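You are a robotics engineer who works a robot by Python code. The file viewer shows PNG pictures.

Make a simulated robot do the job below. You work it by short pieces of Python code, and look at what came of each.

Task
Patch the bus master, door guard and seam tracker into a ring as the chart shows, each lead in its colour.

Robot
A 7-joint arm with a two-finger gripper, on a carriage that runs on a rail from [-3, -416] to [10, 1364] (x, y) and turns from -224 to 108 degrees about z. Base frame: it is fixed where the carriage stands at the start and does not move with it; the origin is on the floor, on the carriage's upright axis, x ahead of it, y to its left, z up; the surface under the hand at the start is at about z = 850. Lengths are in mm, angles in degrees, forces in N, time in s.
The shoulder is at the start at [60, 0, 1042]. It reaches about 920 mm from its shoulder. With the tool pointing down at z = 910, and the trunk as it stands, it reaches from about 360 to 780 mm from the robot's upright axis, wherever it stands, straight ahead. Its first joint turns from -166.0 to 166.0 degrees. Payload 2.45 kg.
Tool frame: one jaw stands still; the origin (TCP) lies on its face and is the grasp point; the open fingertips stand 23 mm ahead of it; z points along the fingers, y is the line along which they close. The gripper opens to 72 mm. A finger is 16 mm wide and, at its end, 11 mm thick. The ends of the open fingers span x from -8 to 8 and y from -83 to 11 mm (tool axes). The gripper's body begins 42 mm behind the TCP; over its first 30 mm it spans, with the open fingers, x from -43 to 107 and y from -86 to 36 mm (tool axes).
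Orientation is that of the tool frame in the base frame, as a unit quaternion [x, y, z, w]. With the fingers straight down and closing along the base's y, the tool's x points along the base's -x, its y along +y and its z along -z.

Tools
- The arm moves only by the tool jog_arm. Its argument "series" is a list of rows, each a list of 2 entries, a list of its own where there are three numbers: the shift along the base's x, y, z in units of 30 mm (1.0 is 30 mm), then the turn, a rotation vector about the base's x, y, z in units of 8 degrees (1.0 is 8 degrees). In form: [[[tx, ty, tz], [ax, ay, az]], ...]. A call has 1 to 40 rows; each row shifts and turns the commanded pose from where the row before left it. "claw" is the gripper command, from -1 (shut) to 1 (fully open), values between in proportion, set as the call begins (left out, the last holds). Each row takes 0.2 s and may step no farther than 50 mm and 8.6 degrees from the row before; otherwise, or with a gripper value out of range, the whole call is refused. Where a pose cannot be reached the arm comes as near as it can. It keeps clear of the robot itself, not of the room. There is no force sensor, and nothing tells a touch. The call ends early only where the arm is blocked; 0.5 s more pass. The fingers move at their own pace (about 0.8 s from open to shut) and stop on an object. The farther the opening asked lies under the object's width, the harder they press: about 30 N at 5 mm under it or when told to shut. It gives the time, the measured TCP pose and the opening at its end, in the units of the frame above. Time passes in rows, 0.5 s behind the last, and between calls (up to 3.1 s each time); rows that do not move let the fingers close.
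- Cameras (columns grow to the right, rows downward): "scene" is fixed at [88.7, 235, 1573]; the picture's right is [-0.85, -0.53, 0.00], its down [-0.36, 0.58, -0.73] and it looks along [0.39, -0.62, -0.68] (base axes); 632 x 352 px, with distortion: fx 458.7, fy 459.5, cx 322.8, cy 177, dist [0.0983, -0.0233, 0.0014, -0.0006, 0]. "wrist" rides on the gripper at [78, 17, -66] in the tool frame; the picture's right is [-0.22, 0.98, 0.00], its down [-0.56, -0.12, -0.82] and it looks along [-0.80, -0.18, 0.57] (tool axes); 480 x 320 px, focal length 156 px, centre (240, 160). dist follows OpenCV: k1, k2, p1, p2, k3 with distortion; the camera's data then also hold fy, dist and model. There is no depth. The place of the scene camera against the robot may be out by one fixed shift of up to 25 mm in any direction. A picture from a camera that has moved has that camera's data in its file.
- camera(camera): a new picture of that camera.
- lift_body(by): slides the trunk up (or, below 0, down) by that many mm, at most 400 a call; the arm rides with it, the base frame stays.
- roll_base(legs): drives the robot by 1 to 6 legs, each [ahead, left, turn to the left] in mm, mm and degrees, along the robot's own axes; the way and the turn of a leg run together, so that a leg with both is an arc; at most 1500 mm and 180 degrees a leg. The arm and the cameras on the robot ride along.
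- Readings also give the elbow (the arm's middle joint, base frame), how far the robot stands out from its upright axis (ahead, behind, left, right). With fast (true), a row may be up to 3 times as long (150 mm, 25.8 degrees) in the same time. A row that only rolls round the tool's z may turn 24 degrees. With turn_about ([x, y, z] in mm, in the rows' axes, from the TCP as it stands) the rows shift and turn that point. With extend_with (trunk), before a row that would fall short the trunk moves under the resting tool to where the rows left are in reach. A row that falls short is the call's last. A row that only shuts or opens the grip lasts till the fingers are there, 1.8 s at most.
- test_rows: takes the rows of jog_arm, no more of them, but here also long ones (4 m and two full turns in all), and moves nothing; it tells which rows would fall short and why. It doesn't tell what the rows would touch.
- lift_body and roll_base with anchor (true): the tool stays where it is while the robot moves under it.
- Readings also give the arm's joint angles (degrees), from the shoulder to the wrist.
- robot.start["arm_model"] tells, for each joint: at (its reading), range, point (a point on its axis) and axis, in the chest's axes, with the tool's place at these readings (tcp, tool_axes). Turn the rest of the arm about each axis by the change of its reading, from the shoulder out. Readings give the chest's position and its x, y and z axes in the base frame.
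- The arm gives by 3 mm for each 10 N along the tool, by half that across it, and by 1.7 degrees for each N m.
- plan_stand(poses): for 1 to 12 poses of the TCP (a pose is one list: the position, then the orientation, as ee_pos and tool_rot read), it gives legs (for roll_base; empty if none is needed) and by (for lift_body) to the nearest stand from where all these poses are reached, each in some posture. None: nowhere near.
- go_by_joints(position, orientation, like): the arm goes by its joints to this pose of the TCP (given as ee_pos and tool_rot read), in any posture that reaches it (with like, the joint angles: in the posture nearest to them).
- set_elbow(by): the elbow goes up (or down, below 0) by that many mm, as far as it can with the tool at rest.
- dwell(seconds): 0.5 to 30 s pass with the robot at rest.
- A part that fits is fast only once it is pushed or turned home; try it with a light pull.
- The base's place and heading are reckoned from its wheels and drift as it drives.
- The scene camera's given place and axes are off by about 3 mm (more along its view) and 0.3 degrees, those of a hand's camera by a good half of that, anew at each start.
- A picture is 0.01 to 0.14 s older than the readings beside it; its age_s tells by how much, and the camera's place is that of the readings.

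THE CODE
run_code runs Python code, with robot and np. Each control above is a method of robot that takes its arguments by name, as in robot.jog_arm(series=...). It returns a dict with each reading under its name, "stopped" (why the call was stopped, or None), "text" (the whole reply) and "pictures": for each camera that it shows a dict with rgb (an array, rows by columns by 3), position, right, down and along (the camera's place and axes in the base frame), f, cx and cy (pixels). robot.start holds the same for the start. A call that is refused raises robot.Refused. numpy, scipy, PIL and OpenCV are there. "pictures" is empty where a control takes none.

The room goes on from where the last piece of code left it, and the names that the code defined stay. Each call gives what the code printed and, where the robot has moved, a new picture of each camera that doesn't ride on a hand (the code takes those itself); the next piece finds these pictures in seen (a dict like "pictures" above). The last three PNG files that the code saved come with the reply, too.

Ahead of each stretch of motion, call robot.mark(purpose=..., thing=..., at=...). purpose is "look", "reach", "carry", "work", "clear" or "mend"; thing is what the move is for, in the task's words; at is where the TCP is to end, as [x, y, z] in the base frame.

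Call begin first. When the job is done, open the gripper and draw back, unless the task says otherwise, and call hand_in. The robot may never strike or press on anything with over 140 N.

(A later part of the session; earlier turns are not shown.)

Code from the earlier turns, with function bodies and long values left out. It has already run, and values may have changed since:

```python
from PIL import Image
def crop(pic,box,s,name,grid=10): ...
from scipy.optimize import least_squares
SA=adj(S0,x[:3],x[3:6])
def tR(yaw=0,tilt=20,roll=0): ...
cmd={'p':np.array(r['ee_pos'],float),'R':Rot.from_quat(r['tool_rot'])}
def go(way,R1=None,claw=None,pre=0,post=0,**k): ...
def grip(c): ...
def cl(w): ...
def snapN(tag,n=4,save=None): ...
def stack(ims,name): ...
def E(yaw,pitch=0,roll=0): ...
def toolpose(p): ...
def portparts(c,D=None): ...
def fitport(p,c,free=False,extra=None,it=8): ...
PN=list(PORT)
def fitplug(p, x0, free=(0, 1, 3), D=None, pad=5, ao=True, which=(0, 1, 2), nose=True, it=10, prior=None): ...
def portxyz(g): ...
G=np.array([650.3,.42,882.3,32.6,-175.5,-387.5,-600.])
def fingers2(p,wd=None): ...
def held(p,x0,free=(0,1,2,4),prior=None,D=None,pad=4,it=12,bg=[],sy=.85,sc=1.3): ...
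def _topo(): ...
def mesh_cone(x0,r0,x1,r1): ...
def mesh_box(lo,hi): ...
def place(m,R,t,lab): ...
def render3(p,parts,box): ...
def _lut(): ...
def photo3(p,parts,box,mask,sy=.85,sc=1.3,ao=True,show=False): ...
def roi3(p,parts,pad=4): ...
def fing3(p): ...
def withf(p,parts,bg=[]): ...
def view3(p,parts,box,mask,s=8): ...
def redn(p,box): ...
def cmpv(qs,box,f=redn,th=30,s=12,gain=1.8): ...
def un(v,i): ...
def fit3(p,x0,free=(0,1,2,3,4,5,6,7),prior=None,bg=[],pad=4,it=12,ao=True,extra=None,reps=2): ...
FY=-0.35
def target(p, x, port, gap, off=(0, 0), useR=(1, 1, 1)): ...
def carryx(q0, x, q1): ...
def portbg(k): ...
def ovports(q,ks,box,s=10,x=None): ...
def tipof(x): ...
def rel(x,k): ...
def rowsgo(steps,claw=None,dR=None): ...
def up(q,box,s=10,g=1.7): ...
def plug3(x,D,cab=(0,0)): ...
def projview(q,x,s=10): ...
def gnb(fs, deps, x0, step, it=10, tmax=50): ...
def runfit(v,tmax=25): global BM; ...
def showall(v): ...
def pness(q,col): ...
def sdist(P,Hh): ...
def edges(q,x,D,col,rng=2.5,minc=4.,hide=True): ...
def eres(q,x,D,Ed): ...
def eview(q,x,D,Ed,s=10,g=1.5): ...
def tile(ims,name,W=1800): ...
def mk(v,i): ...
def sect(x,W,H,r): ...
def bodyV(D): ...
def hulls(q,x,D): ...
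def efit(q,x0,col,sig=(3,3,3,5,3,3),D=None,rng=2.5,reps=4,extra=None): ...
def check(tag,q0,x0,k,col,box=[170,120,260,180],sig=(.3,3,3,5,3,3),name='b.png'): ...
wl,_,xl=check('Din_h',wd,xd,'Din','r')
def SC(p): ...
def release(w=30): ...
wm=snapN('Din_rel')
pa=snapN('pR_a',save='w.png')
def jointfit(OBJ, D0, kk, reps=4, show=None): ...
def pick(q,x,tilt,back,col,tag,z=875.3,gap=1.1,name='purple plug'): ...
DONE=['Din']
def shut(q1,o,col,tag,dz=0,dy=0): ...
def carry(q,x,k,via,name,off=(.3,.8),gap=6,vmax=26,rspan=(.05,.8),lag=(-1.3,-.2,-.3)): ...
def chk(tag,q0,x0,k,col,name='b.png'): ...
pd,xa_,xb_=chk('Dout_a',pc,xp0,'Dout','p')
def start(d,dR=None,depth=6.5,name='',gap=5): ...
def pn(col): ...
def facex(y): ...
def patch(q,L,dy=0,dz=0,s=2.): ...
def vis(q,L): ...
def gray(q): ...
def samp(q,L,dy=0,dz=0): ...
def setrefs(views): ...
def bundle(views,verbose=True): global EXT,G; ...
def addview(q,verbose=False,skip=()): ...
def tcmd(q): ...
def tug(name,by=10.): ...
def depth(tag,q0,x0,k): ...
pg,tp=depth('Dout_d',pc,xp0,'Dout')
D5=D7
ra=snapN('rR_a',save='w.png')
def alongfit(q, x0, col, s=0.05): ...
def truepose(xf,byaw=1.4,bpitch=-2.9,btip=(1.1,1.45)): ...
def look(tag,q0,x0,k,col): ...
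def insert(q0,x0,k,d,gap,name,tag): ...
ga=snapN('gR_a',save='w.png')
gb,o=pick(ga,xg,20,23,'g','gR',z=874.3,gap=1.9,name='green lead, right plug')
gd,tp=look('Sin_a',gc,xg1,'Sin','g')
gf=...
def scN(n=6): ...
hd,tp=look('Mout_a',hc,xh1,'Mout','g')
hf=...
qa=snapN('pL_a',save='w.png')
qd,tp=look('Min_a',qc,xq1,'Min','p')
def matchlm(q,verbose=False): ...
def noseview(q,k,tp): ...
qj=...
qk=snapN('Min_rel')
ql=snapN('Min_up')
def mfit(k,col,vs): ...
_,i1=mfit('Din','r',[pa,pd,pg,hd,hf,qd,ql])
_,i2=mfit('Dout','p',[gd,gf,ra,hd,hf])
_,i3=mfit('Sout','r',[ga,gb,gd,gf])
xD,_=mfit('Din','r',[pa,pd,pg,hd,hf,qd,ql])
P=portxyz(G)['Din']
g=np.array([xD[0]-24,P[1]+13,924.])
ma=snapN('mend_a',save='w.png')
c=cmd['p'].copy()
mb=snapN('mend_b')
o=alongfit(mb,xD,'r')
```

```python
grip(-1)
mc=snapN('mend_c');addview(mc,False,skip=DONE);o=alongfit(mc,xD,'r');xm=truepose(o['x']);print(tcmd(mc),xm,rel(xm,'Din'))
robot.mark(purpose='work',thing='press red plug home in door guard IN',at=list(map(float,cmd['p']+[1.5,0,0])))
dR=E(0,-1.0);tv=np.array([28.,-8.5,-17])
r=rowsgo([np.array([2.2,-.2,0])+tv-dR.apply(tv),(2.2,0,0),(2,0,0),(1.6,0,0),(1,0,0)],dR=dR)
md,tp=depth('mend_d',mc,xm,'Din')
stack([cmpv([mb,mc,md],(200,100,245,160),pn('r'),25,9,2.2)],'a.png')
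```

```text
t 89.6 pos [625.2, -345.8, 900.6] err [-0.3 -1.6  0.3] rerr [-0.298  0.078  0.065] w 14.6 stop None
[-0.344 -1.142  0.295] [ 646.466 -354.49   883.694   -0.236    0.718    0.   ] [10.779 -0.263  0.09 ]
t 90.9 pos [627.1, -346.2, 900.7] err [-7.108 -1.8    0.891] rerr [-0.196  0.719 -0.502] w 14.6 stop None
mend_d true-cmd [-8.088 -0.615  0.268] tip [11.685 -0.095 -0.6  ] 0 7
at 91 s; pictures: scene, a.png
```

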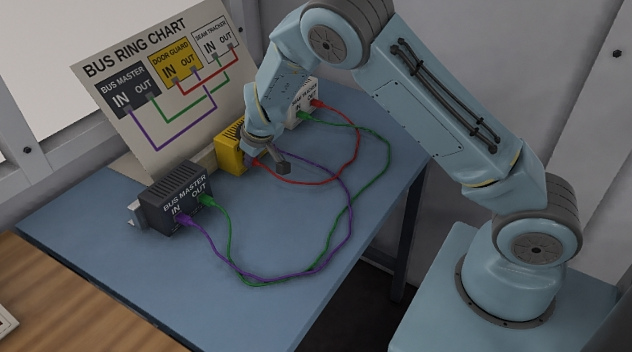

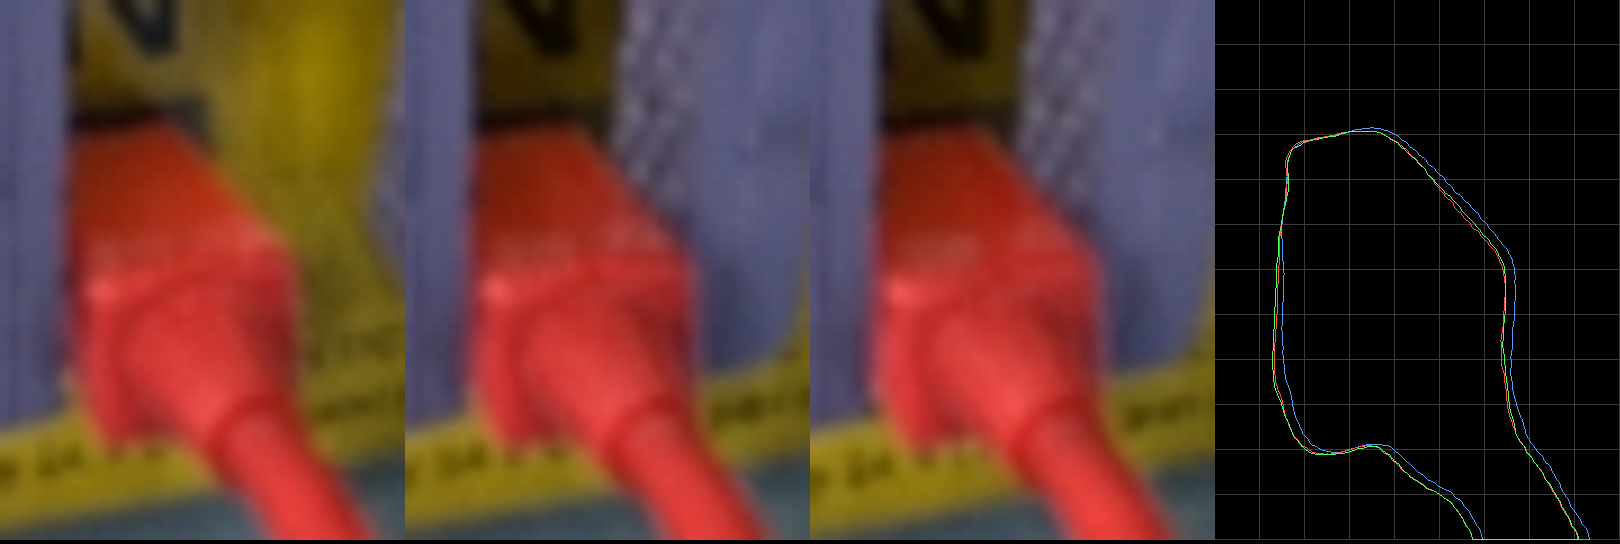

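```python
tug('red plug in door guard IN',-tcmd(md)[0]+3.3)
me,tp=depth('mend_e',mc,xm,'Din')
stack([cmpv([md,me],(200,100,245,160),pn('r'),25,9,2.2)],'a.png')
```

```text
t 91.8 pos [626.7, -346.4, 900.2] err [ 3.881 -2.     0.391] rerr [-0.282 -0.203 -0.051] w 14.6 stop None
mend_e true-cmd [ 2.778 -1.494  0.274] tip [11.572 -0.84   0.1  ] 0 6
at 92 s; pictures: scene, a.png
```

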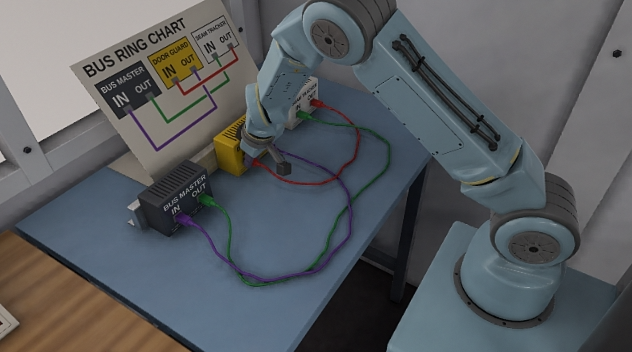

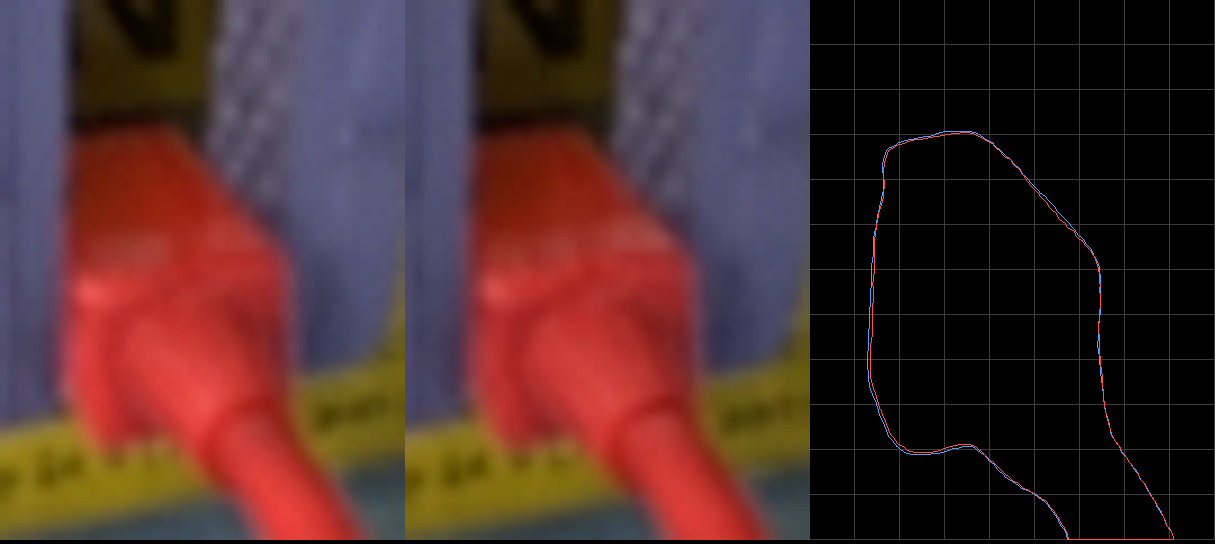

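```python
release()
c=cmd['p'].copy()
r=go([c+[-.5,3.5,5],c+[-8,4,34]],vmax=14)
mf=snapN('mend_f');addview(mf,False,skip=DONE)
o=alongfit(mf,np.r_[P+[-.4,0,.5],0,0,0],'r');print('after release',o['x'][:3]-P,truepose(o['x'])[3:],'| before mend',truepose(alongfit(ma,xD,'r')['x'])[3:])
end=np.array([400.,-350.,1130.]);robot.mark(purpose='clear',thing='patched leads',at=list(map(float,end)))
r=go([[565,-345,1010],end],tR(0,8),claw=1,vmax=44)
S=scN(8)
for k,col in zip(PN,'pgrpgr'):
    c=fitport(SA,portxyz(G)[k])['c']
    o=efit(S,np.r_[c,0,0,0],col,sig=(4,2,.3,4,2,.5),rng=2);print(k,'front face - port',o['x'][:3]-c,'angles',o['x'][3:5])
Image.fromarray(np.clip(np.array(crop(S,(120,60,420,320),5,None,0))*1.35,0,255).astype(np.uint8)).save('a.png')
Image.fromarray(mf['rgb']).resize((1440,960),Image.BICUBIC).rotate(180).save('w.png')
```

```text
t 92.4 pos [623.7, -343.8, 900.8] err [0.881 0.6   0.991] rerr [0.169 0.021 0.033] w 29.9 stop None
t 93.7 pos [616.6, -341.9, 934.2] err [ 1.781 -1.5    0.391] rerr [ 0.19   0.021 -0.08 ] w 29.9 stop None
after release [-0.401  0.245  1.001] [-1.28  -0.647  0.   ] | before mend [-4.174  0.355  0.   ]
t 96.1 pos [399.4, -351.3, 1131.9] err [-0.6 -1.3  1.9] rerr [-0.13   0.204  0.221] w 71.6 stop None
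Min front face - port [-0.469  0.009 -0.009] angles [0.205 0.776]
Mout front face - port [-0.744  0.136 -0.008] angles [-1.416  0.061]
Din front face - port [-1.336 -0.001 -0.014] angles [-2.058  0.345]
Dout front face - port [ 0.547  0.041 -0.001] angles [0.15  0.101]
Sin front face - port [-1.314 -0.035 -0.009] angles [0.874 0.429]
Sout front face - port [-1.312 -0.133 -0.005] angles [0.655 0.364]
at 96 s; pictures: scene, a.png, w.png
```

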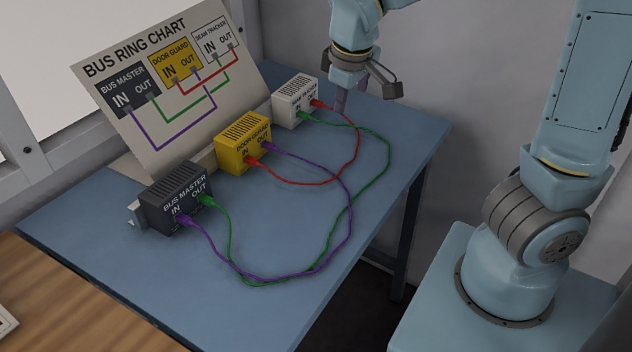

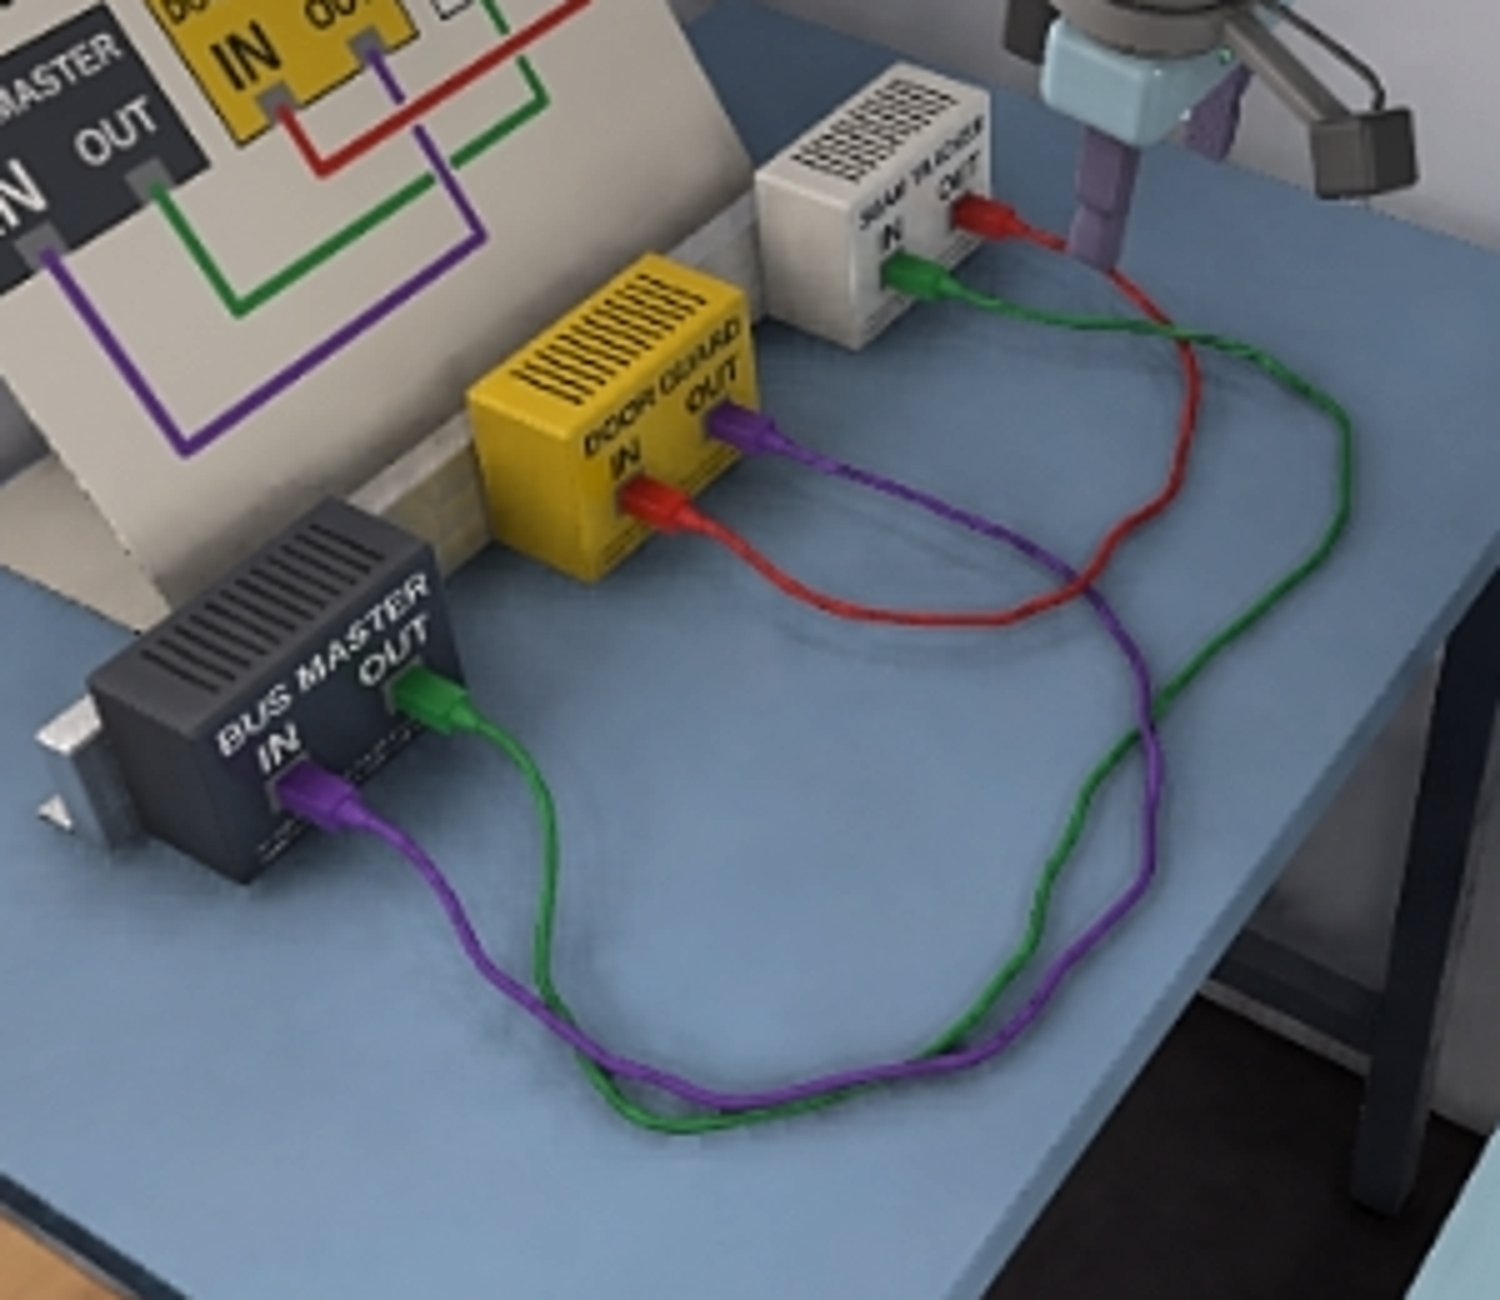

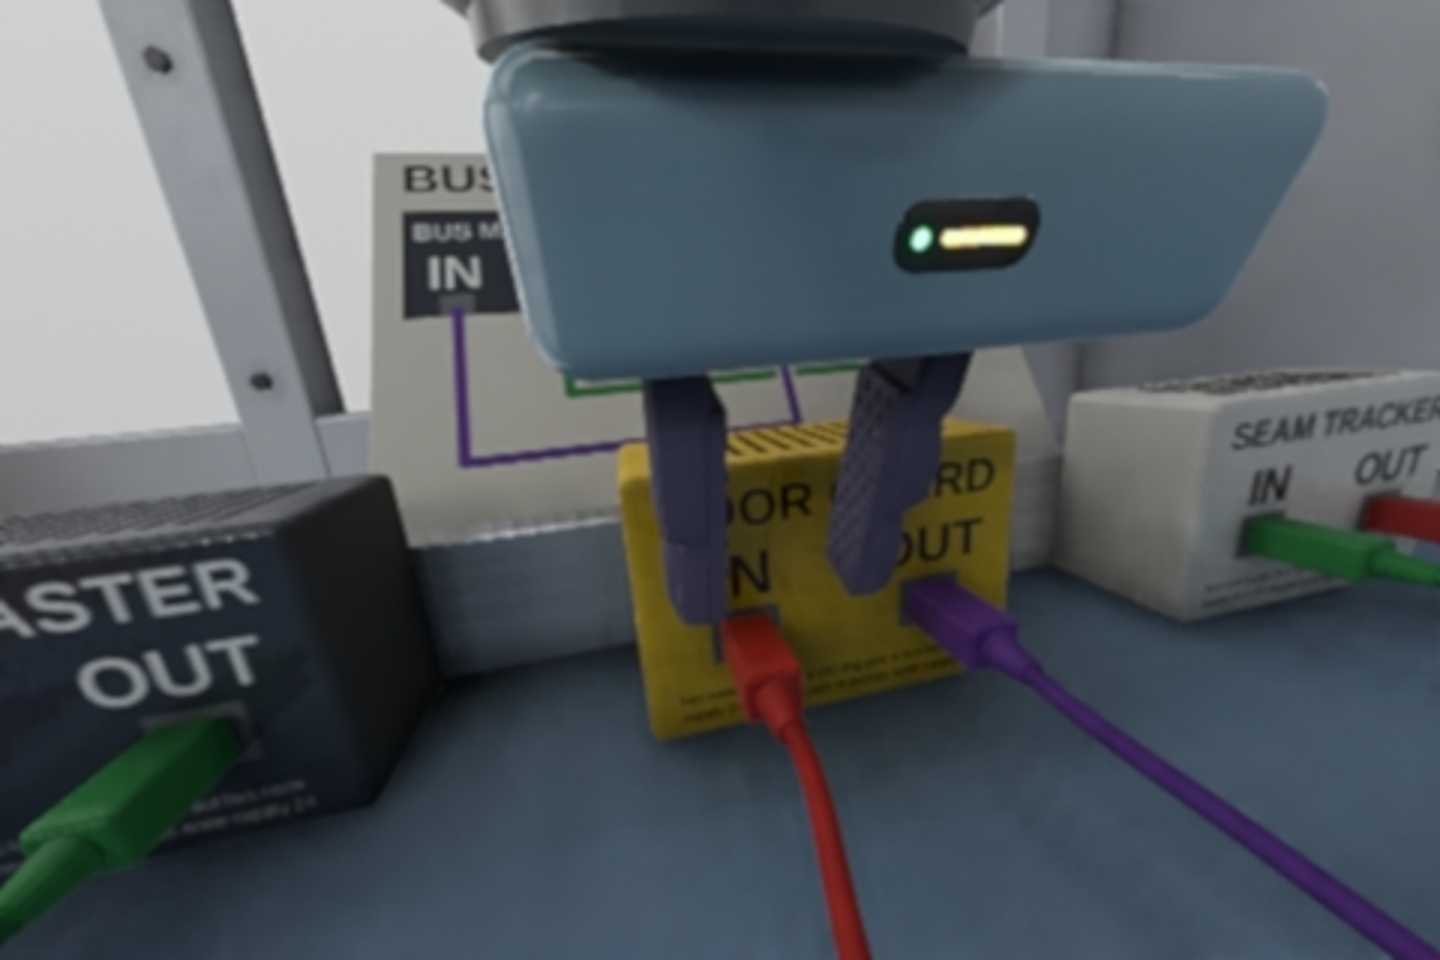

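```python
for a in(('Mout','g',[qd,qj,ql,ma,mf,me]),('Sin','g',[ma,mf,me]),('Dout','p',[gd,gf,hd,hf,ma,mf])): mfit(*a)
```

```text
Mout ['Min_a', 'Min_d', 'Min_up', 'mend_a', 'mend_f', 'mend_e'] 
   front-port [-0.589 -0.258  0.447] ang [-1.196 -1.868  1.763] sd [0.126 0.112 0.173] rms [0.51, 0.47, 0.43, 0.39, 0.41, 0.52]
Sin ['mend_a', 'mend_f', 'mend_e'] 
   front-port [-1.072  0.371  0.361] ang [-1.028  2.114  1.765] sd [0.682 1.221 1.631] rms [0.33, 0.34, 0.24]
Dout ['Sin_a', 'Sin_d', 'Mout_a', 'Mout_d', 'mend_a', 'mend_f'] 
   front-port [-0.022  0.209  0.761] ang [ 0.52  -0.559  2.069] sd [0.128 0.134 0.248] rms [0.46, 0.5, 0.28, 0.33, 0.34, 0.3]
at 96 s; pictures: none, as the robot has not moved
```

Request:
hand_in()

```text
Handed in.
```

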